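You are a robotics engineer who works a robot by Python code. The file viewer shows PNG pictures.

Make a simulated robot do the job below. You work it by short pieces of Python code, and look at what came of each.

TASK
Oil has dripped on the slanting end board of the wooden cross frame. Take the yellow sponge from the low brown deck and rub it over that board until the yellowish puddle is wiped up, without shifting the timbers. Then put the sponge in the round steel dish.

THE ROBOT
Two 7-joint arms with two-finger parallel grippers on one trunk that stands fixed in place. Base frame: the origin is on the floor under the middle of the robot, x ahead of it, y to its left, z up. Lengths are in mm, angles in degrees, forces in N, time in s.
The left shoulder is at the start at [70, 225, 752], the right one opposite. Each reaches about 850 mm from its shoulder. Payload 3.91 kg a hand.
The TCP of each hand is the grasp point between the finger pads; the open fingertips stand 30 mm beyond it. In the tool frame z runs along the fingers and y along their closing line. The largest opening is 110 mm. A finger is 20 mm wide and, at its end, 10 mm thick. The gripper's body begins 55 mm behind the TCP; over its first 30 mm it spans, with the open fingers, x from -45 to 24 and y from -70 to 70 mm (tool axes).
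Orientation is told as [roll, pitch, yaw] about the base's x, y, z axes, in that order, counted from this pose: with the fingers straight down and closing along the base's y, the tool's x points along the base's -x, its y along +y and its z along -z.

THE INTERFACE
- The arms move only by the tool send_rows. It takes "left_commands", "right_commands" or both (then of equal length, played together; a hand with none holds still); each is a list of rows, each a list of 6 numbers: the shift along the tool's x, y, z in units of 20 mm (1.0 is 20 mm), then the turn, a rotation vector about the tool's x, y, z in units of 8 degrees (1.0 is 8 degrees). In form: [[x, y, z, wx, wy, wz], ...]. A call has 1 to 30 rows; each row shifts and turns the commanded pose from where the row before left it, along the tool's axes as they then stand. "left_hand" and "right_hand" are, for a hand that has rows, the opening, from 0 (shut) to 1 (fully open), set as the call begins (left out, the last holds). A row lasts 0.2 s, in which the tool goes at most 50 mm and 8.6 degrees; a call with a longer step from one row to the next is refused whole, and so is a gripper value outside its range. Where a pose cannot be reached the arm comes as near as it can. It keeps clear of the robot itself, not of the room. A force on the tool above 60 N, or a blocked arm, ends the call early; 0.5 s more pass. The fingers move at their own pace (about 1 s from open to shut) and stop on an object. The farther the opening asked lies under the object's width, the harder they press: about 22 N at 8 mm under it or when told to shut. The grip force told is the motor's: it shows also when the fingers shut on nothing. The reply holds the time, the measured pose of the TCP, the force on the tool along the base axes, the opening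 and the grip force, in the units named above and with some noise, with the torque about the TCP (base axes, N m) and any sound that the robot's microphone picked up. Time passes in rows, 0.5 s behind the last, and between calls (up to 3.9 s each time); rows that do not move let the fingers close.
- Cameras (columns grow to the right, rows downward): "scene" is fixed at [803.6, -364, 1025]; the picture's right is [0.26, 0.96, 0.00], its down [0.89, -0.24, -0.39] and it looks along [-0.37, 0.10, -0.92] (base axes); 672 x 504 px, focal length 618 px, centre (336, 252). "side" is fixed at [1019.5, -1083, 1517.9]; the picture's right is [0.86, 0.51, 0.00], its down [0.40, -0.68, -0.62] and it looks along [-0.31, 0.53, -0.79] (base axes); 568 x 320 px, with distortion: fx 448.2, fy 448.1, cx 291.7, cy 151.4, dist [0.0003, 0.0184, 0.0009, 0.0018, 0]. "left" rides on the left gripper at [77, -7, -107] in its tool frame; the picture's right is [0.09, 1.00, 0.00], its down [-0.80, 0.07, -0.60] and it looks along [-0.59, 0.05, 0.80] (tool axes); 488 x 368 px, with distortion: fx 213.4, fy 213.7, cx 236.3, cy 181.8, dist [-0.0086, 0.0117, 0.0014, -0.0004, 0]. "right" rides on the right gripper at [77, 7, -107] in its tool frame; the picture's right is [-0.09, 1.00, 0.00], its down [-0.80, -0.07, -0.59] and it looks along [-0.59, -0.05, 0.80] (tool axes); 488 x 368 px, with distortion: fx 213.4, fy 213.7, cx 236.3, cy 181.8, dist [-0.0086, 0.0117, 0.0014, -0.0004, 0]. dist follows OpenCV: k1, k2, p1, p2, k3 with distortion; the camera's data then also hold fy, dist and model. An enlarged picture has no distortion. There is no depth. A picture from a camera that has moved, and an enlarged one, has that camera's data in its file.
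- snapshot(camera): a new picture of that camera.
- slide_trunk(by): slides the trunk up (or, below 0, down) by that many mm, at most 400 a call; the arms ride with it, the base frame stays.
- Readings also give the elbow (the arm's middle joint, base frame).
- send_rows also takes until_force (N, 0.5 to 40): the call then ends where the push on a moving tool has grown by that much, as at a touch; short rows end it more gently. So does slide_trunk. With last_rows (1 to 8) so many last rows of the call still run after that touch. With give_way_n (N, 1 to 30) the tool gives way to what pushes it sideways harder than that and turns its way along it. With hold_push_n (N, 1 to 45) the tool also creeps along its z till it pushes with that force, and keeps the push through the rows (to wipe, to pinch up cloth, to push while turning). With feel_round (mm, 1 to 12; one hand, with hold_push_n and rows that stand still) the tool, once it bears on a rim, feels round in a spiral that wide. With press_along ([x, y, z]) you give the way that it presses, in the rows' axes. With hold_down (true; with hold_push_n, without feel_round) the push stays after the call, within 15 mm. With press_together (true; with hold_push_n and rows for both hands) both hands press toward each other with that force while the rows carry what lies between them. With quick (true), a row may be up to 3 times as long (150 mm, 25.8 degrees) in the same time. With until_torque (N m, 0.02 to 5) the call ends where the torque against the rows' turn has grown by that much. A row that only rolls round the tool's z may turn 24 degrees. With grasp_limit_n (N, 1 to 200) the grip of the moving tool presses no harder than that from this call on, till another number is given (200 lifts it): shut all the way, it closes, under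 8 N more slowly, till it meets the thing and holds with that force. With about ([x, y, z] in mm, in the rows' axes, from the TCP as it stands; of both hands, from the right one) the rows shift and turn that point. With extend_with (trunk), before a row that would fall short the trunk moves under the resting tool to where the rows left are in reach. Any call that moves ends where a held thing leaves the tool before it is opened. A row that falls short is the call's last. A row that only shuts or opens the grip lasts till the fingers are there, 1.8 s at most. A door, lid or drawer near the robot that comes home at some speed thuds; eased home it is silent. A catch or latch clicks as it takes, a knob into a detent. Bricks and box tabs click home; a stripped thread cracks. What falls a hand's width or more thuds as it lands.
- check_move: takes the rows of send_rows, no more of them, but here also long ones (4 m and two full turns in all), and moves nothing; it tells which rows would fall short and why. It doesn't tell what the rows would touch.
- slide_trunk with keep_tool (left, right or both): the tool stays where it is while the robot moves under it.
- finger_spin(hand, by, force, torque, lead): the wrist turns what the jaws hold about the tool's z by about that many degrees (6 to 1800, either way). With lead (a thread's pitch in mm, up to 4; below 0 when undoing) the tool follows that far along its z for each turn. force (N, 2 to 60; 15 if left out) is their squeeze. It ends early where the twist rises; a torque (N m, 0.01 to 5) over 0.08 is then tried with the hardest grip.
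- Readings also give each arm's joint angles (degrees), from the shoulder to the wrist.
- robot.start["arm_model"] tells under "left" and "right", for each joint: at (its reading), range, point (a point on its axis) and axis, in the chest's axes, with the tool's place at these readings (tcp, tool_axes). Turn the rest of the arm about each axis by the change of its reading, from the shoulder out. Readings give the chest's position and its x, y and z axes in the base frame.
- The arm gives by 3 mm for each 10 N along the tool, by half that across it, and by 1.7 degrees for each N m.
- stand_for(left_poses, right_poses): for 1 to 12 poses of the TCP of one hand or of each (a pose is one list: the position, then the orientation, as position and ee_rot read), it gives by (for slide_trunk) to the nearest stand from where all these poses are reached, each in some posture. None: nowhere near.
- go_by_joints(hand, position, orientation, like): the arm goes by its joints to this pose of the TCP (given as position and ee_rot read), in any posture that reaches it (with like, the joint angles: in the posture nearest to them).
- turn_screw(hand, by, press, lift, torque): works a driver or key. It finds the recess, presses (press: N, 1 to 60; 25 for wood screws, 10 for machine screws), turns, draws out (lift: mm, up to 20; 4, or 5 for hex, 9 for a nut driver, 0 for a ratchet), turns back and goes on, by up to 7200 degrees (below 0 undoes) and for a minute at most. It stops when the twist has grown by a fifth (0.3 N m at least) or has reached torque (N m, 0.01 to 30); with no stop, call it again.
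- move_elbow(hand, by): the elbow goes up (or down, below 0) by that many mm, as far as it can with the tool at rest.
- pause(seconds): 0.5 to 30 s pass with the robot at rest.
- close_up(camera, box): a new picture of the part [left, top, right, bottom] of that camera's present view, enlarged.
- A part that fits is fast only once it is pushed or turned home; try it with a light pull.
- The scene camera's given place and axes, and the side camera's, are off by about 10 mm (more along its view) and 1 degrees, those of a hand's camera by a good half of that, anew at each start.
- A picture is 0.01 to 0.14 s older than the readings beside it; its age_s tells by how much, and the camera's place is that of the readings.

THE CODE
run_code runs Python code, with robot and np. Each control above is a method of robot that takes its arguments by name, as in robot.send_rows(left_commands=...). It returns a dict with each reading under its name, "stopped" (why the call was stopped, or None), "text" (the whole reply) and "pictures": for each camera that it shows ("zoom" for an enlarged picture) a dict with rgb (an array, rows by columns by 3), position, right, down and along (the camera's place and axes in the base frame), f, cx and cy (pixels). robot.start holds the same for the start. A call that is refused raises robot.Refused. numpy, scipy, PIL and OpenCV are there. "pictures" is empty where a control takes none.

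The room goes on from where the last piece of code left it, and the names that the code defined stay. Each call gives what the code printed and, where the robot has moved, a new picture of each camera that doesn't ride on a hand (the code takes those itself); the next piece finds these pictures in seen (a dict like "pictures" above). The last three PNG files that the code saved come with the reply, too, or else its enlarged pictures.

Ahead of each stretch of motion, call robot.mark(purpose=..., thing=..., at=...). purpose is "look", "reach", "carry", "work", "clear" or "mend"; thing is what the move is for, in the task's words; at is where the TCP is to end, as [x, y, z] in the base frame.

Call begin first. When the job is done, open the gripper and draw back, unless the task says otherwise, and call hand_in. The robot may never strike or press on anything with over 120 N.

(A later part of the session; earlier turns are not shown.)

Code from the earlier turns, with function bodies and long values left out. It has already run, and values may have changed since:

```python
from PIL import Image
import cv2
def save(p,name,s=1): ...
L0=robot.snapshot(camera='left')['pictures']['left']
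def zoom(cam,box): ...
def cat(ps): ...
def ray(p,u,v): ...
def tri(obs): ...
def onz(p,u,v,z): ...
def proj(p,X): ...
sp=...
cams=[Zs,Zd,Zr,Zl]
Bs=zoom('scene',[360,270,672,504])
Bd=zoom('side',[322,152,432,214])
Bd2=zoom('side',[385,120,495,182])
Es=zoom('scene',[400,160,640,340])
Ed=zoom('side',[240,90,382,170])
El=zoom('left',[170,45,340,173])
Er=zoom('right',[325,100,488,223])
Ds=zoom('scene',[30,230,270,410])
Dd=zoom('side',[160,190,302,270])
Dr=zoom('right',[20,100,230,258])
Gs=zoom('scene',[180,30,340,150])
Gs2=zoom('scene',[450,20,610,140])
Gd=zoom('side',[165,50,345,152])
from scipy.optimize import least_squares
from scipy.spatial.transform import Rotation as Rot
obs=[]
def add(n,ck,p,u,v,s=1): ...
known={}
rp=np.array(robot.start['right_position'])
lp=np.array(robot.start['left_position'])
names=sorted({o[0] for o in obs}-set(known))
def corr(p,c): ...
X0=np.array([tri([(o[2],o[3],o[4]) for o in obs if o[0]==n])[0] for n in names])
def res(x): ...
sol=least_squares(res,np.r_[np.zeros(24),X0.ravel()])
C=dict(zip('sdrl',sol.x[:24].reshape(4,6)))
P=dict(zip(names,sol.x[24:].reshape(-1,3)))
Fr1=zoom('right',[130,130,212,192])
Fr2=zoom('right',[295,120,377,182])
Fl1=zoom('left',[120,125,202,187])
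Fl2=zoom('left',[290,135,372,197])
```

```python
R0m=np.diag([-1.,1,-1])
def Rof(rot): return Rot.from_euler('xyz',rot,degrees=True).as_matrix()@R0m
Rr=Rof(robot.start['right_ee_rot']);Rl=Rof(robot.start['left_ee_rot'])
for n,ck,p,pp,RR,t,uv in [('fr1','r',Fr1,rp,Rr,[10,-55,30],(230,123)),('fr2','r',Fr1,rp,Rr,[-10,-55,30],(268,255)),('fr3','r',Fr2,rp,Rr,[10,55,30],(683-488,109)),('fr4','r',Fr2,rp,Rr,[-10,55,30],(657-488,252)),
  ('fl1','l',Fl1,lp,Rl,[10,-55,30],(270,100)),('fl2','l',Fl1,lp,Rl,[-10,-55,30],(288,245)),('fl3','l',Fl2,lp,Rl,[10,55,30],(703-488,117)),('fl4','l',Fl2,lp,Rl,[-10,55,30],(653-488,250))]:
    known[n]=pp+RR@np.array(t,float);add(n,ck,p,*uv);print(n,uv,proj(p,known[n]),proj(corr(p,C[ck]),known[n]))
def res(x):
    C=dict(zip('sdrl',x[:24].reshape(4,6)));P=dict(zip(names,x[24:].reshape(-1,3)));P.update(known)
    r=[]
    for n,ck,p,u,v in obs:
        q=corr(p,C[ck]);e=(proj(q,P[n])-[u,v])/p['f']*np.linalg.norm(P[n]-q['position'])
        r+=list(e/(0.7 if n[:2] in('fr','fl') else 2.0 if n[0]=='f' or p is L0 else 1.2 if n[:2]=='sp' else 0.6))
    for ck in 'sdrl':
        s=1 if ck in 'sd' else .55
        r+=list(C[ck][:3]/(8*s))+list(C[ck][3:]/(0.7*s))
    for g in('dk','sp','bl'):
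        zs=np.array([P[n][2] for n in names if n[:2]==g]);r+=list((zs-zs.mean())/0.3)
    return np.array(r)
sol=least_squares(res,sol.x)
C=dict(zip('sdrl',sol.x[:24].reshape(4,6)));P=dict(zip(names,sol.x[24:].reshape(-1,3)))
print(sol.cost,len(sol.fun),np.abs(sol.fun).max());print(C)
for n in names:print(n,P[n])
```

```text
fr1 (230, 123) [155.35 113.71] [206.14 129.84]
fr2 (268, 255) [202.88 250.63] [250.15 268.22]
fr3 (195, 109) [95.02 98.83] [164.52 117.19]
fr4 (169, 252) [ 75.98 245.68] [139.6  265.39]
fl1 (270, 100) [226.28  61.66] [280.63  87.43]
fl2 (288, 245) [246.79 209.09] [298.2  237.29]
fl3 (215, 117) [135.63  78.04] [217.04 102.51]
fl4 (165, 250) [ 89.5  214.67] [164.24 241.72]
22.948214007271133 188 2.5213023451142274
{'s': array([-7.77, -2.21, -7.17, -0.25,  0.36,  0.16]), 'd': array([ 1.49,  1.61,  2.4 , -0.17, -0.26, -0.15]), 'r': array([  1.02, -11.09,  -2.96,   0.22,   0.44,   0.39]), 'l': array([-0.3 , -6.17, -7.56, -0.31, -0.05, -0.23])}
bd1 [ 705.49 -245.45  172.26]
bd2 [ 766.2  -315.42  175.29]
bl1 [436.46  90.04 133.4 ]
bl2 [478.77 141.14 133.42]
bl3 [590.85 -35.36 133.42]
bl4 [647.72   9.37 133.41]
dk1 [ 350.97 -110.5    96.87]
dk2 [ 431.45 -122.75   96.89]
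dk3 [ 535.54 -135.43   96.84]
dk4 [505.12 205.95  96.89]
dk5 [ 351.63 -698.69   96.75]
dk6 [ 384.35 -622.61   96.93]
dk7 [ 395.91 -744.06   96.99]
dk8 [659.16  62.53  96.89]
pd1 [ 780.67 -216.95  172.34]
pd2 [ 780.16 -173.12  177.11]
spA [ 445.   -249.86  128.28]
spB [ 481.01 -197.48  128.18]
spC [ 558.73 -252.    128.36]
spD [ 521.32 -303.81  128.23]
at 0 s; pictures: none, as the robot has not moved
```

```python
cs=lambda p:corr(p,C['s']); cd=lambda p:corr(p,C['d'])
zb=172.5
e1=[onz(cd(Bd),u/2,v/2,zb) for u,v in[(108,370),(475,217),(720,121)]]+[onz(cd(Bd2),760/2,172/2,zb)]
e2=[onz(cd(Bd),u/2,v/2,zb) for u,v in[(175,593),(555,433),(855,305)]]+[onz(cd(Bd2),978/2,309/2,zb)]
print(np.array(e1),np.array(e2))
print('scene',[onz(cs(Bs),u/1.5,v/1.5,zb) for u,v in[(160,482),(540,614),(880,737),(39,680),(240,752)]])
d=e1[-1]-e1[0];ang=np.arctan2(d[1],d[0]);print(np.degrees(ang),np.degrees(np.arctan2(*(e2[-1]-e2[0])[[1,0]])))
ub=np.array([np.cos(ang),np.sin(ang),0]);vb=np.array([np.sin(ang),-np.cos(ang),0]);Ob=e1[0]
uv=lambda X:np.array([(X-Ob)@ub,(X-Ob)@vb])
print('edges',[uv(x) for x in e1+e2])
pud=[(250,305),(290,285),(388,247),(410,283),(450,295),(500,293),(535,315),(542,350),(537,400),(555,432),(495,455),(430,458),(365,462),(290,447),(250,428),(240,405),(246,360)]
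print(np.array([uv(onz(cd(Bd),u/2,v/2,zb)) for u,v in pud]))
print('cross',[uv(onz(cd(Bd),u/2,v/2,zb)) for u,v in[(709,172),(858,305)]])
print('pud scene',np.array([uv(onz(cs(Bs),u/1.5,v/1.5,zb)) for u,v in[(288,532),(360,547),(433,578),(430,630),(485,700),(470,745),(290,735),(230,675),(207,610),(245,570)]]))
# dish
def fitc(pts):
    def r(x):
        o=[]
        for p,u,v in pts:
            X=onz(p,u,v,x[2]);o.append(np.hypot(*(X[:2]-x[:2]))-x[3])
        return o
    s=least_squares(r,[500,-500,120,70]);return s.x,np.abs(s.fun).max()
print('rim',fitc([(cs(Ds),u/1.5,v/1.5) for u,v in[(745,218),(533,430),(725,615),(944,400),(600,284),(870,256),(600,574),(870,555)]]+[(cd(Dd),u/2,v/2) for u,v in[(705,90),(530,245),(680,382),(859,225),(590,130),(800,120),(790,347)]]+[(corr(Dr,C['r']),u/2,v/2) for u,v in[(730,367),(882,505),(830,412)]]))
print('bottom',fitc([(cs(Ds),u/1.5,v/1.5) for u,v in[(775,289),(599,455),(745,599),(919,430),(650,338),(870,324)]]+[(cd(Dd),u/2,v/2) for u,v in[(710,161),(570,280),(831,265),(610,196),(800,195)]]))
spc=np.mean([P['sp'+k] for k in 'ABCD'],0);print(spc)
```

```text
[[ 705.76 -245.61  172.5 ]
 [ 789.2  -121.57  172.5 ]
 [ 848.34  -37.82  172.5 ]
 [1022.8   215.99  172.5 ]] [[ 765.85 -313.85  172.5 ]
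 [ 850.55 -190.91  172.5 ]
 [ 920.25  -88.7   172.5 ]
 [1112.85  192.23  172.5 ]]
scene [array([ 705.45, -245.56,  172.5 ]), array([ 794.46, -114.05,  172.5 ]), array([871.96,  -2.77, 172.5 ]), array([ 766.05, -315.32,  172.5 ]), array([ 811.96, -246.75,  172.5 ])]
55.517338075752804 55.56282496907336
edges [array([0., 0.]), array([149.49,  -1.44]), array([252.  ,  -0.11]), array([559.99,   0.  ]), array([-22.23,  88.17]), array([127.06,  88.39]), array([250.78,  87.97]), array([591.39,  87.68])]
[[ 58.18  -2.69]
 [ 75.14  -4.08]
 [114.76  -3.43]
 [113.9   13.22]
 [124.03  23.62]
 [140.42  30.4 ]
 [146.65  43.63]
 [141.1   57.24]
 [128.58  74.2 ]
 [127.28  88.04]
 [103.68  87.22]
 [ 82.85  78.75]
 [ 61.84  70.64]
 [ 41.58  54.41]
 [ 32.94  41.83]
 [ 34.45  32.16]
 [ 45.51  16.84]]
cross [array([235.9 ,  17.42]), array([251.73,  88.42])]
pud scene [[ 54.86   1.46]
 [ 84.03  -2.56]
 [114.89  -0.62]
 [118.5   19.24]
 [145.24  37.64]
 [143.48  55.77]
 [ 76.01  75.69]
 [ 47.67  62.17]
 [ 32.18  41.57]
 [ 42.38  21.62]]
rim (array([ 498.13, -489.91,  136.43,   71.89]), np.float64(0.8726082017571883))
bottom (array([ 498.5 , -490.18,   99.64,   58.17]), np.float64(0.49946935115838187))
[ 501.51 -250.79  128.26]
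at 0 s; pictures: none, as the robot has not moved
```

```python
AM=robot.start['arm_model']
def fk(hand,q,chest):
    m=AM[hand];R=np.eye(3);t=np.zeros(3);pts=[]
    for i in range(7):
        a=np.array(m['axis'][i]);a=a/np.linalg.norm(a);p=np.array(m['point'][i])
        pts.append(R@p+t)
        Ri=Rot.from_rotvec(a*np.radians(q[i]-m['at'][i])).as_matrix()
        t=R@(p-Ri@p)+t;R=R@Ri
    CA=np.array(robot.start['chest axes']).T
    return CA@(R@np.array(m['tcp'])+t)+chest,CA@R@np.array(m['tool_axes']).T,np.array(pts)@CA.T+chest
ch0=np.array(robot.start['chest position'])
print(fk('right',robot.start['right_joint angles'],ch0))
def ik(hand,pos,R,chest,q0,w=0.01,margin=2):
    rg=np.array(AM[hand]['range']);lo=rg[:,0]+margin;hi=rg[:,1]-margin
    q0=np.clip(q0,lo+.01,hi-.01)
    def r(q):
        p,Rq,_=fk(hand,q,chest)
        return np.r_[p-pos,np.degrees(Rot.from_matrix(Rq@R.T).as_rotvec())*4,w*(q-q0)]
    s=least_squares(r,q0,bounds=(lo,hi));return s.x,np.linalg.norm(s.fun[:6])
def Rty(tilt,yaw): return Rof([0,-tilt,yaw])
print(Rty(45,0))
def tcp_for(center,zbot,tilt,yaw,clear=8,back=0):
    # TCP so that pad contact centre is over sponge centre (minus back)
    t=np.radians(tilt);f=np.array([np.cos(np.radians(yaw)),np.sin(np.radians(yaw)),0])
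    p=np.array([center[0],center[1],zbot+clear+30*np.cos(t)+10*np.sin(t)])-f*(19*np.sin(t)+back)
    return p
B=lambda u,v:Ob+u*ub+v*vb
for yaw in(-34.5,-15,5):
  for tilt in(25,30,35,40,45,50):
    out=[]
    for u in(120,140,160,180):
        p=tcp_for(B(u,44),zb,tilt,yaw)
        r=robot.stand_for(right_poses=[list(p)+[0,-tilt,yaw]])
        out.append(r.get('by'))
    print(yaw,tilt,out)
print(r)
```

```text
(array([ 286.35, -337.12,  359.41]), array([[-1., -0.,  0.],
       [-0.,  1., -0.],
       [-0., -0., -1.]]), array([[  69.5 , -154.8 ,  750.65],
       [  69.5 , -224.8 ,  750.72],
       [  61.15, -310.37,  724.22],
       [  60.33, -509.87,  655.55],
       [ 303.12, -364.34,  616.84],
       [ 285.98, -336.37,  549.41],
       [ 286.09, -336.65,  494.41]]))
[[-0.71  0.    0.71]
 [ 0.    1.    0.  ]
 [-0.71  0.   -0.71]]
-34.5 25 [None, None, None, None]
-34.5 30 [None, None, None, None]
-34.5 35 [None, None, None, None]
-34.5 40 [None, None, None, None]
-34.5 45 [None, None, None, None]
-34.5 50 [None, None, None, None]
-15 25 [None, None, None, None]
-15 30 [None, None, None, None]
-15 35 [None, None, None, None]
-15 40 [None, None, None, None]
-15 45 [None, None, None, None]
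-15 50 [None, None, None, None]
5 25 [None, None, None, None]
5 30 [None, None, None, None]
5 35 [None, None, None, None]
5 40 [None, None, None, None]
5 45 [None, None, None, None]
5 50 [-200.0, None, None, None]
{'stopped': None, 'text': 'by: None', 'by': None, 'pictures': {}}
at 0 s; pictures: scene, side
```

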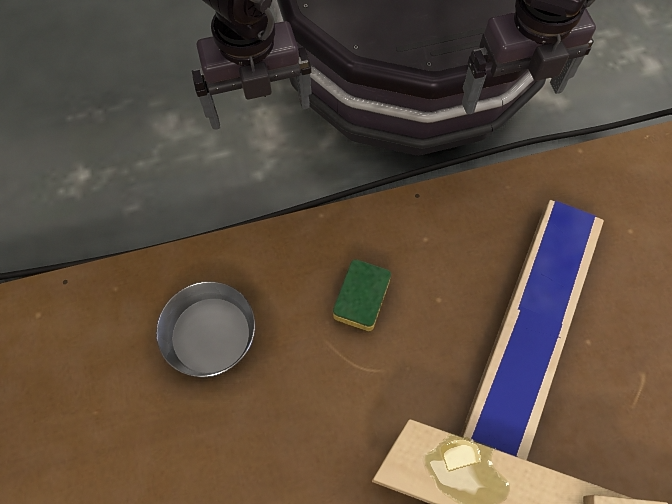

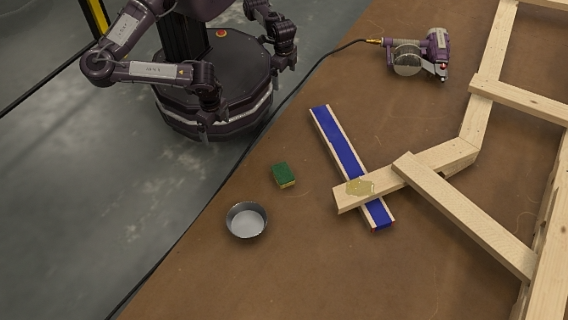

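```python
import time
qs=[np.array([60,5,0,30,0,0,0.]),np.array([60,10,-80,30,0,0,80.]),np.array([60,10,80,30,0,0,-80.])]
def best(p,R,dz):
    o=[ik('right',p,R,ch0+[0,0,dz],q) for q in qs]
    return min(o,key=lambda a:a[1])
def wr(p,R,dz):
    return np.linalg.norm(p-190*R[:,2]-(np.array([69.5,-224.8,750.7+dz])))
t=time.time()
for dz in(-200,-245):
  for yaw in(-34.5,-15,5):
    for tilt in(40,45,50,55,60):
        out=[]
        for u in(110,130,150,170):
            p=tcp_for(B(u,44),zb,tilt,yaw)
            out.append(round(wr(p,Rty(tilt,yaw),dz)))
        print(dz,yaw,tilt,out)
p=tcp_for(B(120,44),zb,50,5);print(p,wr(p,Rty(50,5),-200),best(p,Rty(50,5),-200))
p=tcp_for(B(140,44),zb,50,5);print(p,wr(p,Rty(50,5),-245),best(p,Rty(50,5),-245))
print(time.time()-t)
```

```text
-200 -34.5 40 [665, 679, 693, 707]
-200 -34.5 45 [660, 674, 688, 702]
-200 -34.5 50 [656, 670, 685, 699]
-200 -34.5 55 [654, 668, 683, 697]
-200 -34.5 60 [654, 668, 683, 697]
-200 -15 40 [641, 654, 667, 681]
-200 -15 45 [633, 646, 659, 673]
-200 -15 50 [627, 640, 653, 667]
-200 -15 55 [623, 636, 649, 663]
-200 -15 60 [621, 634, 647, 660]
-200 5 40 [633, 645, 657, 669]
-200 5 45 [624, 636, 648, 660]
-200 5 50 [617, 629, 641, 653]
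-200 5 55 [612, 624, 636, 648]
-200 5 60 [610, 621, 633, 645]
-245 -34.5 40 [653, 667, 682, 696]
-245 -34.5 45 [647, 661, 676, 690]
-245 -34.5 50 [643, 657, 671, 686]
-245 -34.5 55 [640, 654, 669, 683]
-245 -34.5 60 [638, 653, 667, 682]
-245 -15 40 [628, 642, 655, 669]
-245 -15 45 [620, 633, 646, 660]
-245 -15 50 [612, 626, 639, 653]
-245 -15 55 [607, 620, 634, 648]
-245 -15 60 [604, 617, 631, 644]
-245 5 40 [620, 632, 645, 658]
-245 5 45 [610, 622, 635, 648]
-245 5 50 [602, 614, 627, 639]
-245 5 55 [596, 608, 620, 633]
-245 5 60 [592, 604, 616, 629]
[ 795.47 -172.87  207.44] 622.8672065363045 (array([ 67.21,  20.11, -78.34,  43.6 , -23.43, -21.58,  85.59]), np.float64(0.0018598936465637327))
[ 806.79 -156.39  207.44] 620.4336494733662 (array([ 71.52,  18.53, -76.99,  43.58, -28.61, -23.51,  87.2 ]), np.float64(0.0019595601753196606))
0.2981560230255127
at 0 s; pictures: none, as the robot has not moved
```

```python
def row(p0,Ra,p1,Rb):
    return list(Ra.T@(np.array(p1)-p0)/20)+list(np.degrees(Rot.from_matrix(Ra.T@Rb).as_rotvec())/8)
for u,tilt,yaw in[(120,50,5),(140,50,5),(120,45,-15),(150,45,0),(100,45,-34.5),(40,45,-34.5)]:
    p=tcp_for(B(u,44),zb,tilt,yaw)
    r=robot.check_move(right_commands=[row(rp,Rr,p,Rty(tilt,yaw))])
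    print(u,tilt,yaw,round(wr(p,Rty(tilt,yaw),-245)),r['text'])
for tilt in (40,45,50):
    p=tcp_for(spc,97,tilt,-35)
    print(p,robot.check_move(right_commands=[row(rp,Rr,p,Rty(tilt,-35))])['text'],robot.stand_for(right_poses=[list(p)+[0,-tilt,-35]])['by'])
```

```text
120 50 5 608 right hand would fall short: row 1 (row 1: joint 4 at its end (1 is at the shoulder); short by 65.0 mm and 6.0 degrees; the last pose is in reach with the trunk moved by -150.0 mm; with extend_with the robot looks for a place from which the rows are in reach)
140 50 5 620 right hand would fall short: row 1 (row 1: the arm is stretched; short by 77.0 mm and 7.0 degrees; the last pose is in reach with the trunk moved by -150.0 mm; with extend_with the robot looks for a place from which the rows are in reach)
120 45 -15 626 right hand would fall short: row 1 (row 1: the arm is stretched; short by 75.0 mm and 6.0 degrees; the last pose is in reach with the trunk moved by -150.0 mm; with extend_with the robot looks for a place from which the rows are in reach)
150 45 0 636 right hand would fall short: row 1 (row 1: the arm is stretched; short by 90.0 mm and 7.0 degrees; the last pose is in reach with the trunk moved by -200.0 mm; with extend_with the robot looks for a place from which the rows are in reach)
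100 45 -34.5 640 right hand would fall short: row 1 (row 1: the arm is stretched; short by 83.0 mm and 9.0 degrees; the last pose is in reach with the trunk moved by -200.0 mm; with extend_with the robot looks for a place from which the rows are in reach)
40 45 -34.5 600 right hand would fall short: row 1 (row 1: the arm is stretched; short by 46.0 mm and 5.0 degrees; the last pose is in reach with the trunk moved by -200.0 mm; with extend_with the robot looks for a place from which the rows are in reach)
[ 491.51 -243.78  134.41] every row is in reach -100.0
[ 490.51 -243.08  133.28] every row is in reach -100.0
[ 489.59 -242.44  131.94] every row is in reach -100.0
at 0 s; pictures: scene, side
```

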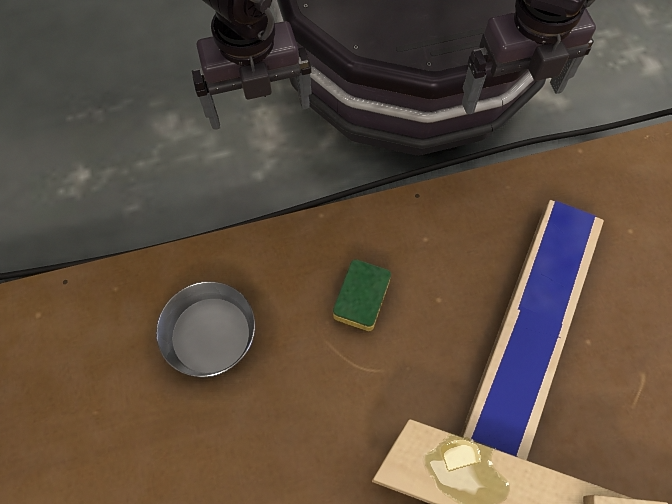

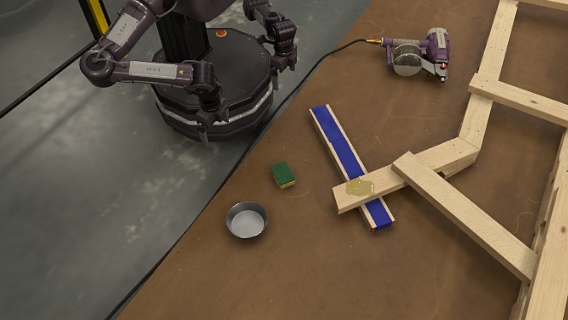

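```python
up=[[0,0,-23/20,0,0,0]]*10
print('L',robot.check_move(left_commands=up)['text'])
print('R',robot.check_move(right_commands=up)['text'])
print('both',robot.check_move(left_commands=up,right_commands=up)['text'])
from scipy.spatial.transform import Slerp
def lin(p0,Ra,p1,Rb,n):
    s=Slerp([0,1],Rot.from_matrix([Ra,Rb]));return [(p0+(np.array(p1)-p0)*t,s(t).as_matrix()) for t in np.linspace(0,1,n+1)]
def rows_of(path): return [row(*path[i],*path[i+1]) for i in range(len(path)-1)]
Rg=Rty(45,-35);pg=tcp_for(spc,97,45,-35,clear=9,back=6);print(pg)
pre=pg-60*Rg[:,2]
path=lin(rp+[0,0,230],Rr,pre+[0,0,230],Rg,12)+lin(pre+[0,0,230],Rg,pg+[0,0,230],Rg,3)[1:]
rr=up+rows_of(path);ll=up+[[0]*6]*(len(rr)-10)
print(robot.check_move(left_commands=ll,right_commands=rr)['text'])
q=np.array(robot.start['right_joint angles'])
for dz in np.linspace(0,-230,6):
    q,e=ik('right',rp,Rr,ch0+[0,0,dz],q);print(dz,q,round(e,2),fk('right',q,ch0+[0,0,dz])[2][3])
for p,R in path[::3]:
    q,e=ik('right',p,R,ch0,q);print(q,round(e,2),fk('right',q,ch0+[0,0,-230])[2][3])
q=np.array(robot.start['left_joint angles'])
for dz in np.linspace(0,-230,6):
    q,e=ik('left',lp,Rl,ch0+[0,0,dz],q);print(dz,q,round(e,2),fk('left',q,ch0+[0,0,dz])[2][3])
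```

```text
L left hand would fall short: row 1, 2, 3, 4, 5, 6, 7, 8, 9, 10 (row 1: joint 6 at its end (1 is at the shoulder); short by 14.0 mm and 0.0 degrees; another posture of the arm reaches the last pose; with extend_with the robot looks for a place from which the rows are in reach)
R every row is in reach
both left hand would fall short: row 1, 2, 3, 4, 5, 6, 7, 8, 9, 10 (row 1: joint 6 at its end (1 is at the shoulder); short by 14.0 mm and 0.0 degrees; another posture of the arm reaches the last pose; with extend_with the robot looks for a place from which the rows are in reach)
[ 485.59 -239.64  134.28]
left hand would fall short: row 1, 2, 3, 4, 5, 6, 7, 8, 9, 10 (row 1: joint 6 at its end (1 is at the shoulder); short by 14.0 mm and 0.0 degrees; another posture of the arm reaches the last pose; with extend_with the robot looks for a place from which the rows are in reach)
right hand would fall short: row 16, 17, 18, 19, 20, 21, 22 (row 16: joint 4, 7 at its end (1 is at the shoulder); short by 20.0 mm and 4.0 degrees; another posture of the arm reaches the last pose; with extend_with the robot looks for a place from which the rows are in reach)
0.0 [-17.44  73.27  -3.21 125.36 -82.   -25.35 121.47] 0.0 [  62.41 -511.8   661.33]
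-46.0 [-24.34  82.82   8.07 131.53 -82.   -15.84 128.41] 0.0 [  73.3  -522.81  664.95]
-92.0 [ -0.43 103.94 -15.29 137.45 -69.25  -1.85 135.3 ] 0.01 [  89.32 -517.25  725.72]
-138.0 [  8.84 109.83 -15.2  140.57 -71.26   7.93 137.72] 0.0 [  73.71 -508.8   711.39]
-184.0 [ 15.98 114.   -11.79 141.95 -74.67  18.1  138.57] 0.0 [  55.77 -500.53  685.83]
-230.0 [ 20.35 117.69  -6.   141.5  -78.31  28.23 137.96] 0.0 [  40.3  -491.41  656.63]
[ 20.35 117.69  -6.   141.5  -78.31  28.23 137.96] 0.0 [  40.3  -491.41  656.63]
[-15.39 104.69  24.29 142.   -82.     4.95 156.5 ] 6.69 [ 109.42 -512.91  596.92]
[-64.   106.12  61.08 140.84 -80.39 -20.55 170.  ] 12.9 [ 163.8  -508.15  555.87]
[-64.   114.62  42.38 135.88 -56.78 -41.92 170.  ] 44.88 [ 199.39 -491.92  567.56]
[-64.   129.94  25.13 130.36 -27.35 -55.77 170.  ] 80.3 [ 256.47 -449.36  591.69]
[-64.   136.46  20.08 121.8  -21.55 -47.79 170.  ] 80.79 [ 277.52 -426.48  601.2 ]
0.0 [   4.77   -3.9   -38.84  107.35    0.04 -113.     38.96] 3.57 [109.87 192.32 454.57]
-46.0 [   4.44   -3.64  -38.86  113.12    0.02 -113.     38.98] 29.48 [108.19 193.65 408.2 ]
-92.0 [   4.57   -3.75  -38.85  118.27    0.02 -113.     38.99] 54.94 [108.86 193.11 362.35]
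-138.0 [   5.24   -4.28  -38.81  122.7     0.02 -113.     38.99] 80.11 [112.26 190.37 317.13]
-184.0 [   6.52   -5.29  -38.72  126.29    0.03 -113.     39.  ] 105.06 [118.8  185.12 272.82]
-230.0 [   8.51   -6.87  -38.51  128.91    0.02 -113.     39.01] 129.78 [128.85 176.96 229.92]
at 0 s; pictures: scene, side
```

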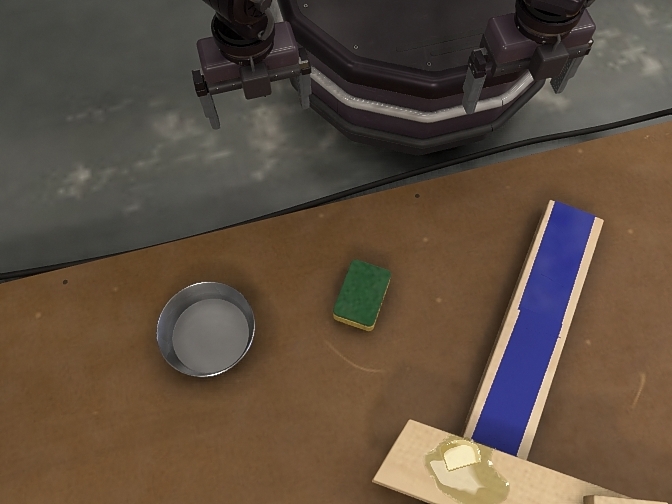

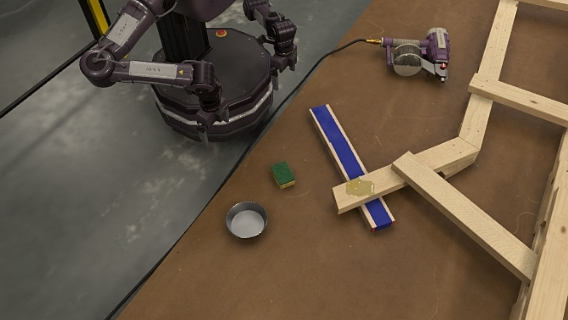

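```python
rng=np.random.default_rng(0)
def sols(hand,p,R,dz,n=40):
    rg=np.array(AM[hand]['range']);o=[]
    for i in range(n):
        q,e=ik(hand,p,R,ch0+[0,0,dz],rng.uniform(rg[:,0],rg[:,1]))
        if e<0.5:o.append(q)
    o=np.array(o)
    return o[np.argsort(o[:,6])] if len(o) else o
def show(hand,p,R,dz,n=40):
    S=sols(hand,p,R,dz,n)
    for q in S[::max(1,len(S)//12)]: print('  ',q.round(),fk(hand,q,ch0+[0,0,dz])[2][3].round())
print('grasp 0');show('right',pg,Rg,0)
print('grasp -230');show('right',pg,Rg,-230)
print('wipe');show('right',tcp_for(B(40,44),zb,45,-10,9,6),Rty(45,-10),-230)
print('wipe far');show('right',tcp_for(B(150,50),zb,45,-10,9,6),Rty(45,-10),-230)
print('dish');show('right',tcp_for([498.3,-490],100,45,-25,9,6),Rty(45,-25),-230)
print('base screw',tri([(cs(robot.start['pictures']['scene']),429.5,64),(cd(Gd),502/2,260/2)]))
```

```text
grasp 0
   [  61.   12. -141.   63.  -36.  -49. -170.] [ 321. -277.  594.]
   [  61.   12. -141.   63.  -36.  -49. -170.] [ 321. -277.  594.]
   [  61.   12. -141.   63.  -36.  -49. -170.] [ 321. -277.  594.]
   [  61.   12. -141.   63.  -36.  -49. -170.] [ 321. -277.  594.]
   [  62.   10. -145.   62.  -38.  -47. -164.] [ 326. -263.  598.]
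   [ -0. -21.  14.  64.  28.  -9.  -6.] [  87. -122.  469.]
   [ -0. -21.  14.  64.  28.  -9.  -6.] [  87. -122.  469.]
   [ -0. -21.  14.  64.  28.  -9.  -6.] [  87. -122.  469.]
   [ -0. -21.  14.  64.  28.  -9.  -6.] [  87. -122.  469.]
   [ -1. -20.  12.  64.  29.  -9.  -4.] [  86. -127.  467.]
   [ -2. -10.  -4.  63.  36. -17.  11.] [  80. -172.  455.]
   [  1.   4. -27.  61.  41. -29.  32.] [  92. -238.  451.]
   [  4.  11. -38.  61.  41. -36.  43.] [ 105. -268.  455.]
   [ 13.  22. -62.  63.  36. -49.  68.] [ 143. -321.  475.]
   [ 15.  24. -66.  63.  34. -51.  73.] [ 151. -328.  481.]
   [ 24.  28. -81.  65.  25. -57.  92.] [ 184. -349.  502.]
   [ 29.  30. -89.  66.  17. -59. 104.] [ 203. -356.  515.]
   [  44.   28. -109.   67.   -6.  -61.  139.] [ 256. -351.  552.]
   [  45.   28. -110.   66.   -8.  -61.  141.] [ 259. -350.  553.]
   [  48.   27. -114.   66.  -12.  -60.  147.] [ 268. -345.  559.]
grasp -230
   [  74.   39. -106.  105.  -81.  -62. -161.] [ 303. -400.  449.]
   [ 101.   17. -145.  108.  -65.  -41. -140.] [ 357. -302.  562.]
   [ -8. -21.  -8. 109.  59. -37. -32.] [  50. -115.  242.]
   [ -8. -21.  -8. 109.  59. -37. -32.] [  50. -115.  242.]
   [ -2.   5. -28. 106.  75. -53. -15.] [  76. -244.  221.]
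   [ 19.  35. -63. 105.  82. -78.  16.] [ 163. -381.  282.]
   [ 25.  47. -69. 111.  41. -84.  62.] [ 169. -433.  328.]
   [ 25.  49. -67. 112.  27. -84.  74.] [ 165. -440.  333.]
   [ 24.  50. -64. 113.  14. -84.  85.] [ 163. -443.  337.]
   [ 24.  50. -62. 113.   6. -84.  91.] [ 163. -445.  338.]
   [ 24.  50. -61. 113.  -1. -84.  98.] [ 163. -445.  339.]
   [ 27.  49. -56. 112. -34. -84. 125.] [ 174. -440.  339.]
   [ 28.  48. -56. 111. -41. -84. 131.] [ 179. -438.  339.]
   [ 32.  46. -57. 109. -58. -83. 147.] [ 194. -430.  340.]
wipe
   [ 43. -21.  23.  64.  36. -44. -46.] [ 276. -125.  326.]
   [ 43. -21.  23.  64.  36. -44. -46.] [ 276. -125.  326.]
   [ 43. -21.  23.  64.  36. -44. -46.] [ 276. -125.  326.]
   [ 37. -10.   6.  65.  27. -53. -22.] [ 264. -176.  297.]
   [ 35.  -1.  -4.  67.  17. -57.  -3.] [ 260. -216.  288.]
   [ 35.   4. -10.  67.   9. -59.  10.] [ 259. -242.  288.]
   [ 36.   7. -12.  67.   4. -59.  16.] [ 260. -255.  290.]
   [ 36.   7. -12.  67.   4. -59.  17.] [ 260. -256.  290.]
   [ 36.   7. -13.  67.   4. -59.  17.] [ 260. -257.  290.]
   [ 36.   9. -15.  68.   1. -59.  22.] [ 261. -267.  293.]
   [ 37.  13. -18.  67.  -6. -59.  32.] [ 263. -284.  299.]
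   [ 38.  14. -21.  67.  -9. -59.  37.] [ 265. -293.  303.]
   [ 39.  16. -23.  67. -12. -58.  42.] [ 267. -301.  308.]
   [ 51.  28. -46.  65. -31. -50.  77.] [ 291. -352.  362.]
   [ 56.  30. -53.  64. -34. -47.  85.] [ 298. -360.  379.]
   [ 80.  32. -97.  63. -38. -30. 121.] [ 331. -366.  474.]
   [  86.   30. -108.   63.  -37.  -25.  129.] [ 337. -359.  497.]
   [  93.   27. -122.   64.  -35.  -20.  139.] [ 345. -344.  526.]
wipe far
   [  87.  -21.  133.   32.   14.   17. -122.] [ 354. -131.  492.]
   [ 76. -21.  82.  22.  35.   3. -77.] [ 349. -136.  454.]
   [ 75. -20.  75.  20.  36.  -1. -71.] [ 349. -138.  451.]
   [ 75. -20.  73.  20.  37.  -1. -70.] [ 349. -138.  450.]
   [ 73. -20.  60.  18.  38.  -8. -59.] [ 348. -140.  444.]
   [ 68. -19.  38.  20.  37. -20. -41.] [ 342. -140.  427.]
   [ 63. -17.  18.  23.  33. -30. -25.] [ 336. -145.  406.]
   [ 58. -12.  -1.  28.  24. -41.  -5.] [ 330. -163.  383.]
   [ 57.  -5. -19.  32.  10. -47.  19.] [ 329. -194.  372.]
   [ 58.  -1. -28.  33.   1. -48.  34.] [ 332. -212.  375.]
   [ 58.   0. -31.  33.  -2. -48.  38.] [ 334. -216.  377.]
   [ 60.   2. -37.  33.  -8. -48.  48.] [ 338. -225.  385.]
   [ 61.   3. -38.  33. -10. -47.  50.] [ 339. -227.  387.]
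   [ 65.   5. -49.  31. -18. -44.  65.] [ 346. -235.  404.]
   [ 65.   5. -49.  31. -18. -44.  65.] [ 346. -235.  404.]
   [ 68.   5. -58.  28. -25. -40.  77.] [ 352. -236.  419.]
   [ 72.   5. -69.  25. -30. -35.  88.] [ 357. -232.  435.]
   [ 76.   3. -81.  22. -34. -28. 100.] [ 362. -223.  450.]
   [  81.   -1. -105.   18.  -38.  -13.  121.] [ 364. -202.  466.]
   [  81.   -1. -108.   18.  -38.  -12.  123.] [ 364. -201.  467.]
   [  83.   -3. -122.   19.  -37.   -4.  136.] [ 365. -194.  473.]
dish
   [ 105.    3.  145.  106.   20.  -41. -162.] [ 362. -251.  583.]
   [  83.  -21.  120.  105.   24.  -49. -127.] [ 352. -133.  475.]
   [ -4.  -1.  37. 106. -18. -56.   7.] [  63. -231.  220.]
   [-13.  15.  28. 105. -23. -52.  31.] [  24. -310.  236.]
   [-21.  37.  17. 105. -24. -46.  59.] [   4. -412.  294.]
   [-25.  55.   9. 106. -21. -42.  78.] [  17. -473.  359.]
   [-26.  70.  -0. 106. -17. -39.  93.] [  43. -506.  419.]
   [  0.  85. -37. 106. -12. -37. 108.] [  86. -523.  484.]
   [ 20.  86. -57. 106. -12. -36. 110.] [  92. -523.  491.]
   [  65.   87. -104.  106.  -11.  -36.  113.] [ 100. -523.  501.]
   [  84.   86. -124.  106.  -10.  -36.  114.] [ 104. -523.  506.]
   [-58. 102.  12. 106.  -7. -35. 123.] [ 136. -517.  539.]
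base screw (array([214.2, -65.3, 255.5]), [0.0, 0.0])
at 0 s; pictures: none, as the robot has not moved
```

```python
def ease(p0,Ra,p1,Rb,n):
    s=Slerp([0,1],Rot.from_matrix([Ra,Rb]));ts=np.linspace(0,1,n+1);ts=0.35*ts+0.65*(ts*ts*(3-2*ts))
    return [(np.array(p0)+(np.array(p1)-p0)*t,s(min(1,t)).as_matrix()) for t in ts]
fg=np.array([np.cos(np.radians(-35)),np.sin(np.radians(-35)),0])
pre=pg-25*fg+[0,0,45]
Rr0=Rof([0,0,0])
pR=ease(rp,Rr,pre,Rg,12)
for lt,tl in[([500,60,640],40),([520,40,670],45),([480,80,620],35)]:
    pL=ease(lp,Rl,lt,Rty(tl,0),12)
    print(robot.check_move(left_commands=rows_of(pL)+[[0]*6]*3,right_commands=rows_of(pR)+rows_of(lin(pre,Rg,pg,Rg,3)))['text'])
    q=np.array(robot.start['left_joint angles'])
    for p,R in pL:
        q,e=ik('left',p,R,ch0,q,margin=0.5)
    print(q,e,fk('left',q,ch0+[0,0,-230])[2][3])
q=np.array(robot.start['right_joint angles'])
for p,R in pR:
    q,e=ik('right',p,R,ch0,q,margin=0.5);print(q.round(),round(e,1),fk('right',q,ch0)[2][3].round())
sc=cs(robot.start['pictures']['scene'])
for u,v in[(400,74),(340,57),(460,68)]:
    X=onz(sc,u,v,255);print(X,np.hypot(*X[:2]))
```

```text
left hand would fall short: row 4, 6 (row 4: joint 6 at its end (1 is at the shoulder); short by 20.0 mm and 2.0 degrees; another posture of the arm reaches the last pose; with extend_with the robot looks for a place from which the rows are in reach)
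[  31.72    4.91  -31.96  123.52   -0.61 -113.91   32.85] 2.8266833570133783e-05 [241.6  240.37 274.61]
left hand would fall short: row 4 (row 4: joint 6 at its end (1 is at the shoulder); short by 22.0 mm and 3.0 degrees; another posture of the arm reaches the last pose; with extend_with the robot looks for a place from which the rows are in reach)
[  38.19    4.1   -34.51  119.59   -1.34 -111.66   35.97] 2.8079256407150954e-05 [267.99 235.39 295.07]
left hand would fall short: row 4, 5, 6 (row 4: joint 6 at its end (1 is at the shoulder); short by 27.0 mm and 3.0 degrees; another posture of the arm reaches the last pose; with extend_with the robot looks for a place from which the rows are in reach)
[  25.1     5.47  -28.61  127.5     0.02 -114.5    29.06] 8.172586186055032 [212.48 244.31 256.88]
[-18.  72.  -2. 125. -83. -26. 121.] 0.0 [  60. -510.  656.]
[-16.  70.  -5. 124. -82. -29. 122.] 0.0 [  61. -506.  644.]
[-13.  67.  -8. 123. -81. -35. 122.] 0.0 [  61. -499.  628.]
[-11.  63. -12. 121. -77. -42. 121.] 0.0 [  61. -489.  608.]
[-10.  59. -15. 119. -70. -49. 119.] 0.0 [  59. -478.  589.]
[ -9.  56. -21. 117. -58. -56. 113.] 0.0 [  60. -469.  576.]
[ -6.  55. -31. 114. -39. -60. 105.] 0.0 [  68. -465.  569.]
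[  1.  54. -45. 109. -19. -63.  98.] 0.0 [  89. -460.  564.]
[ 10.  52. -59. 104.  -2. -65.  93.] 0.0 [ 115. -449.  556.]
[ 18.  47. -71.  97.  11. -65.  90.] 0.0 [ 141. -432.  545.]
[ 22.  42. -79.  90.  20. -66.  90.] 0.0 [ 163. -412.  535.]
[ 25.  38. -83.  84.  25. -66.  91.] 0.0 [ 177. -393.  526.]
[ 26.  35. -86.  80.  28. -66.  91.] 0.0 [ 185. -379.  520.]
[ 219.99 -114.59  255.  ] 248.04428534947667
[ 164.21 -194.48  255.  ] 254.53435784753938
[233.41 -22.42 255.  ] 234.48126029246163
at 0 s; pictures: scene, side
```

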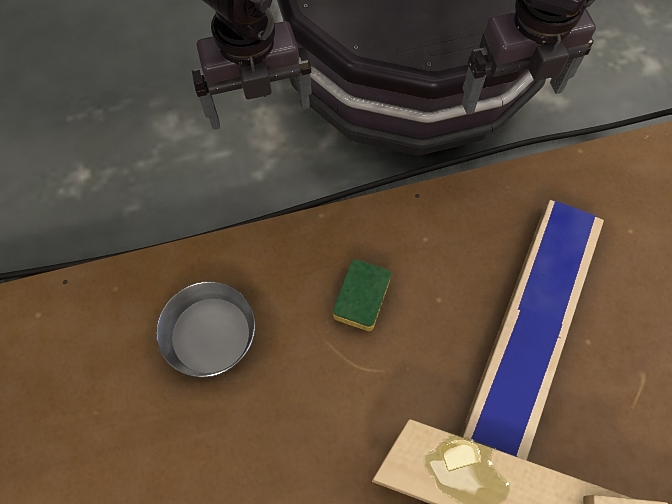

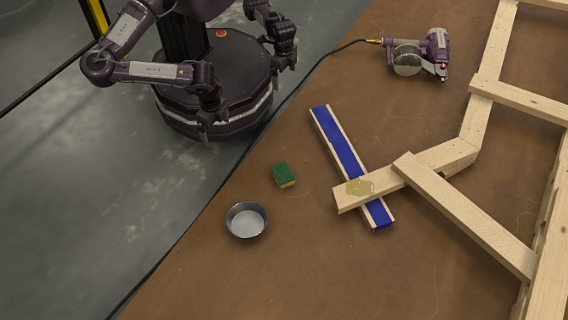

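```python
ql0=np.array(robot.start['left_joint angles'])
for lt,tl in[([560,50,620],42),([570,60,600],38),([550,50,600],40)]:
    ql1,e=ik('left',np.array(lt,float),Rty(tl,0),ch0,ql0+[35,5,0,0,0,10,0])
    ts=np.linspace(0,1,13);ts=0.35*ts+0.65*(ts*ts*(3-2*ts))
    pL=[fk('left',ql0+(ql1-ql0)*t,ch0)[:2] for t in ts]
    print(ql1.round(),e,fk('left',ql1,ch0+[0,0,-230])[2][3].round())
    print(robot.check_move(left_commands=rows_of(pL),right_commands=rows_of(pR))['text'])
```

```text
[  35.    5.  -33.  112.    3. -103.   31.] 0.0005994660686115113 [254. 243. 284.]
every row is in reach
[  33.    3.  -29.  109.    2. -103.   27.] 0.0008449217581374797 [248. 233. 279.]
every row is in reach
[  32.    6.  -34.  113.    3. -104.   31.] 0.0006447526689561738 [243. 246. 276.]
every row is in reach
at 0 s; pictures: scene, side
```

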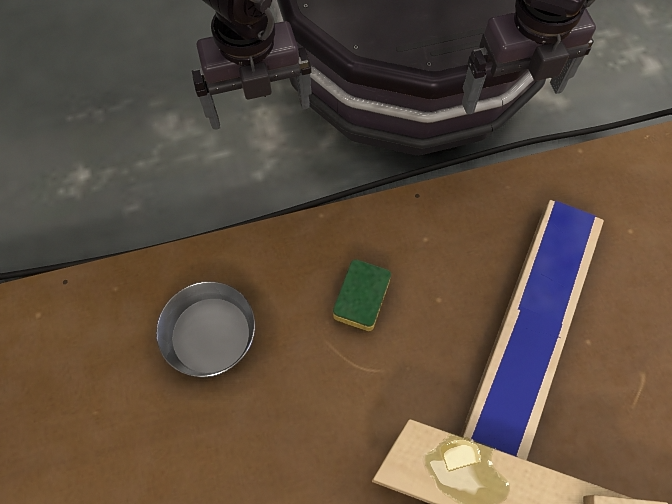

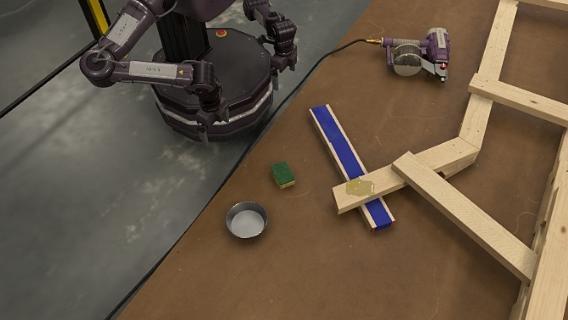

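```python
ql1,e=ik('left',np.array([590,60,650.]),Rty(45,0),ch0,ql0+[38,5,0,0,0,10,0])
pL=[fk('left',ql0+(ql1-ql0)*t,ch0)[:2] for t in ts]
print(ql1.round(),fk('left',ql1,ch0+[0,0,-230])[2][3].round())
rl,rr=np.array(rows_of(pL)),np.array(rows_of(pR))
for a in(rl,rr):print(np.linalg.norm(a[:,:3],axis=1).max()*20,np.linalg.norm(a[:,3:],axis=1).max()*8)
c=robot.check_move(left_commands=rl.tolist(),right_commands=rr.tolist())['text'];print(c)
if 'every row' in c:
    robot.mark(purpose='reach',thing='yellow sponge',at=pg.round(1).tolist())
    r=robot.send_rows(left_commands=rl.tolist(),right_commands=rr.tolist(),right_hand=0.9)
    print(r['text'])
    R1=robot.snapshot(camera='right')['pictures']['right'];save(R1,'a.png',2)
    L1=robot.snapshot(camera='left')['pictures']['left'];save(L1,'b.png',2)
```

```text
[  39.    4.  -30.  108.    2. -101.   28.] [272. 235. 299.]
39.10227044998371 4.934430509452484
30.39112247821453 6.187297447937439
every row is in reach
clock: 3.6
left_position: [589.5, 58.9, 650.7]
left_ee_rot: [0.2, -44.9, -0.4]
left_force: [1.0, 0.6, 0.3]
left_moment: [0.0, -0.02, 0.0]
left_width: 110.2
left_grip_force: 0.0
left_joint angles: [38.4, 3.0, -28.3, 108.8, -2.2, -101.4, 30.3]
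left_elbow: [270.2, 231.4, 527.6]
right_position: [465.6, -223.3, 180.2]
right_ee_rot: [0.2, -44.8, -34.9]
right_force: [0.2, 0.2, -0.1]
right_moment: [0.02, -0.02, -0.05]
right_width: 99.2
right_grip_force: 0.0
right_joint angles: [25.0, 34.4, -84.4, 79.9, 30.8, -65.4, 88.1]
right_elbow: [179.8, -376.4, 521.1]
left joints allow a turn about the tool's z of: [0.0, -190.0]
right joints allow a turn about the tool's z of: [160.0, -360.0]
trunk travel left (down, up): [-247.0, 693.0]
chest position: [2.2, 0.1, 752.0]
chest axes: [[1.0, 0.0, -0.0036], [0.0, 1.0, 0.0007], [0.0036, -0.0007, 1.0]]
at 4 s; pictures: scene, side, a.png, b.png
```

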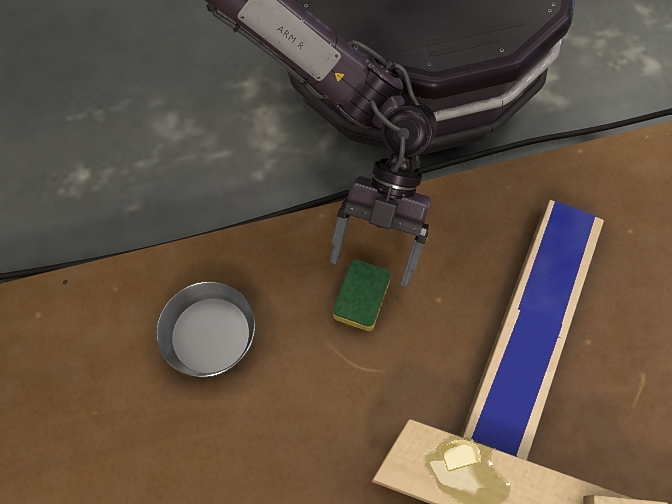

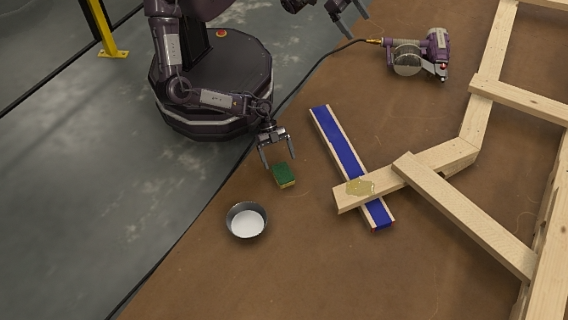

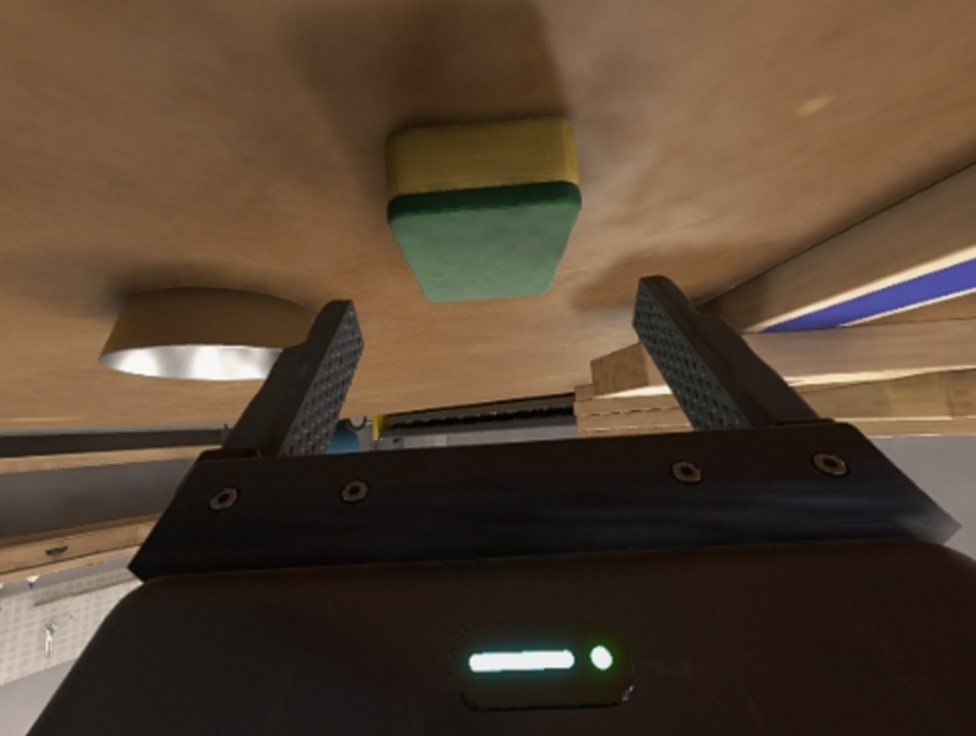

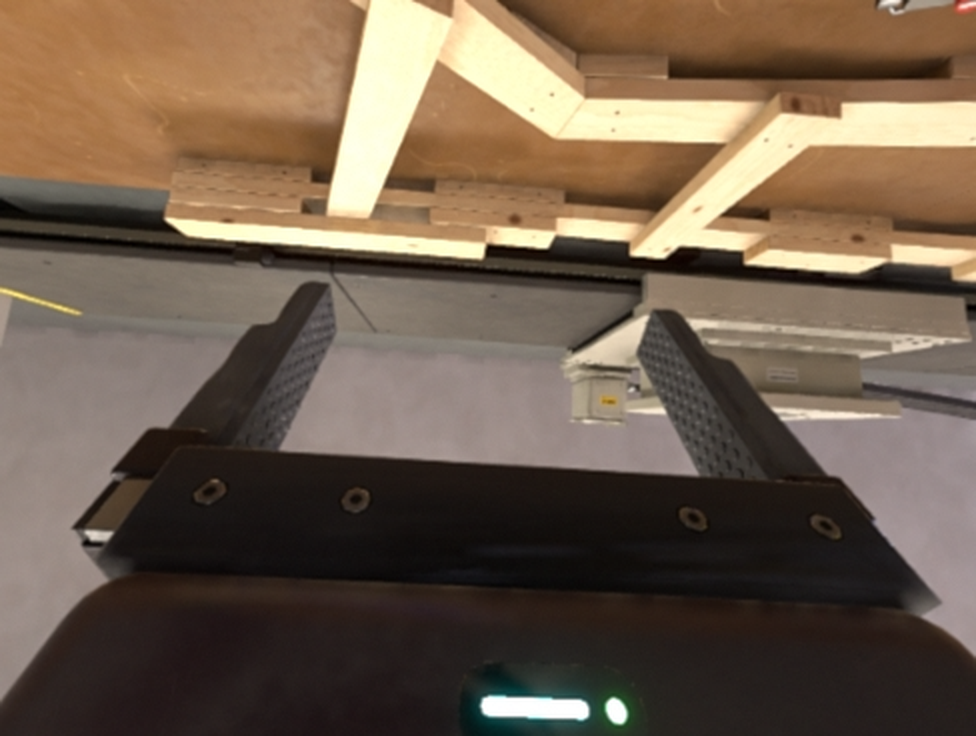

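```python
def hc(p,rd,hand):
    Rn=Rof(rd[hand+'_ee_rot']);Ro=Rr if hand=='right' else Rl;M=Rn@Ro.T;c=C[hand[0]]
    return corr(p,np.r_[M@c[:3],M@c[3:]])
def overlay(p,polys,name,s=2):
    im=cv2.resize(p['rgb'],None,fx=s,fy=s,interpolation=cv2.INTER_CUBIC).copy()
    for poly in polys:
        pts=np.array([proj(p,X) for X in poly])*s
        cv2.polylines(im,[pts.round().astype(np.int32)],True,(255,0,0),1,cv2.LINE_AA)
    Image.fromarray(im).save(name)
Z=hc(zoom('right',[165,45,325,165]),r,'right')
top=[P['sp'+k] for k in 'ABCD'];bot=[np.r_[x[:2],97] for x in top]
overlay(Z,[top,bot],'a.png')
Z2=hc(zoom('right',[280,130,488,230]),r,'right')
overlay(Z2,[[B(0,0),B(240,0),B(240,88),B(-22,88)],[B(0,0),B(-22,88),B(-22,88)-[0,0,38],B(0,0)-[0,0,38]]],'b.png')
```

```text
at 4 s; pictures: a.png, b.png
```

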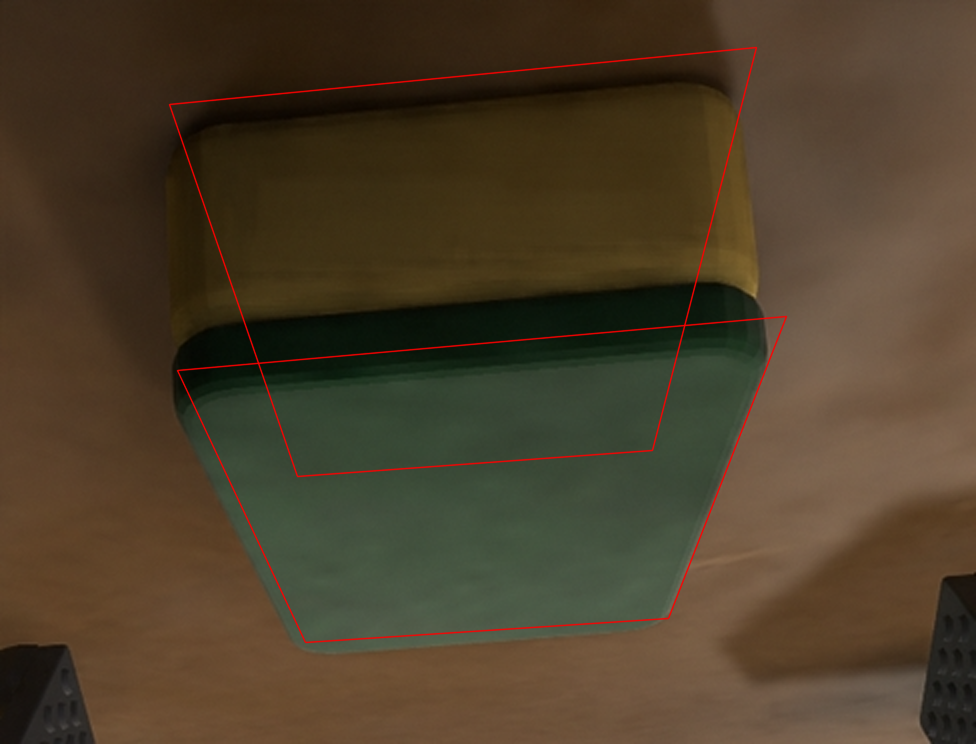

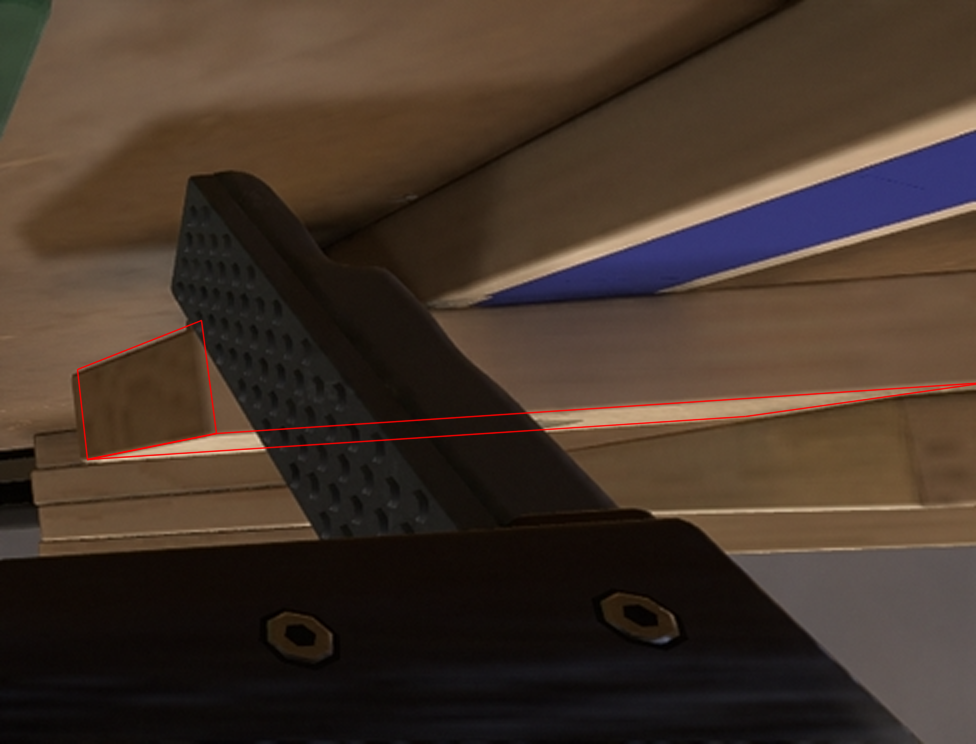

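```python
def cur(r): return np.array(r['right_position']),Rof(r['right_ee_rot'])
def brief(r):
    print('t',r['clock'],'stop',r['stopped'],'pos',r['right_position'],'rot',r['right_ee_rot'],'F',r['right_force'],'M',r['right_moment'],'w',r['right_width'],'g',r['right_grip_force'],'q',r['right_joint angles'],'elb',r['right_elbow'],'chest',r['chest position'])
pg=tcp_for(spc+[-0.5,-0.7,0],99.3,45,-35,clear=9,back=5)
p,R=cur(r)
r=robot.send_rows(right_commands=rows_of(ease(p,R,pg,Rg,5)));brief(r)
if r['stopped'] is None and np.linalg.norm(r['right_force'])<4 and np.linalg.norm(cur(r)[0]-pg)<4:
    r=robot.send_rows(right_commands=[[0]*6],right_hand=0.0);brief(r)
    R2=robot.snapshot(camera='right')['pictures']['right'];save(R2,'a.png',2)
    save(zoom('side',[236,135,331,195]),'b.png',2)
```

```text
t 5.0 stop None pos [487.0, -241.3, 138.3] rot [-0.4, -45.1, -34.9] F [-0.2, -0.6, -0.5] M [-0.02, 0.0, 0.01] w 99.2 g 0.2 q [23.5, 28.5, -80.2, 65.8, 25.9, -57.3, 90.7] elb [183.0, -352.1, 502.7] chest [2.3, 0.1, 752.0]
t 7.2 stop None pos [486.8, -240.8, 139.9] rot [0.2, -45.3, -35.3] F [0.6, -0.2, 6.1] M [-0.03, -0.06, -0.01] w 23.6 g 17.4 q [23.4, 28.7, -80.2, 66.1, 26.5, -57.1, 90.5] elb [182.8, -356.0, 502.8] chest [2.0, 0.3, 752.0]
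at 7 s; pictures: scene, side, a.png, b.png
```

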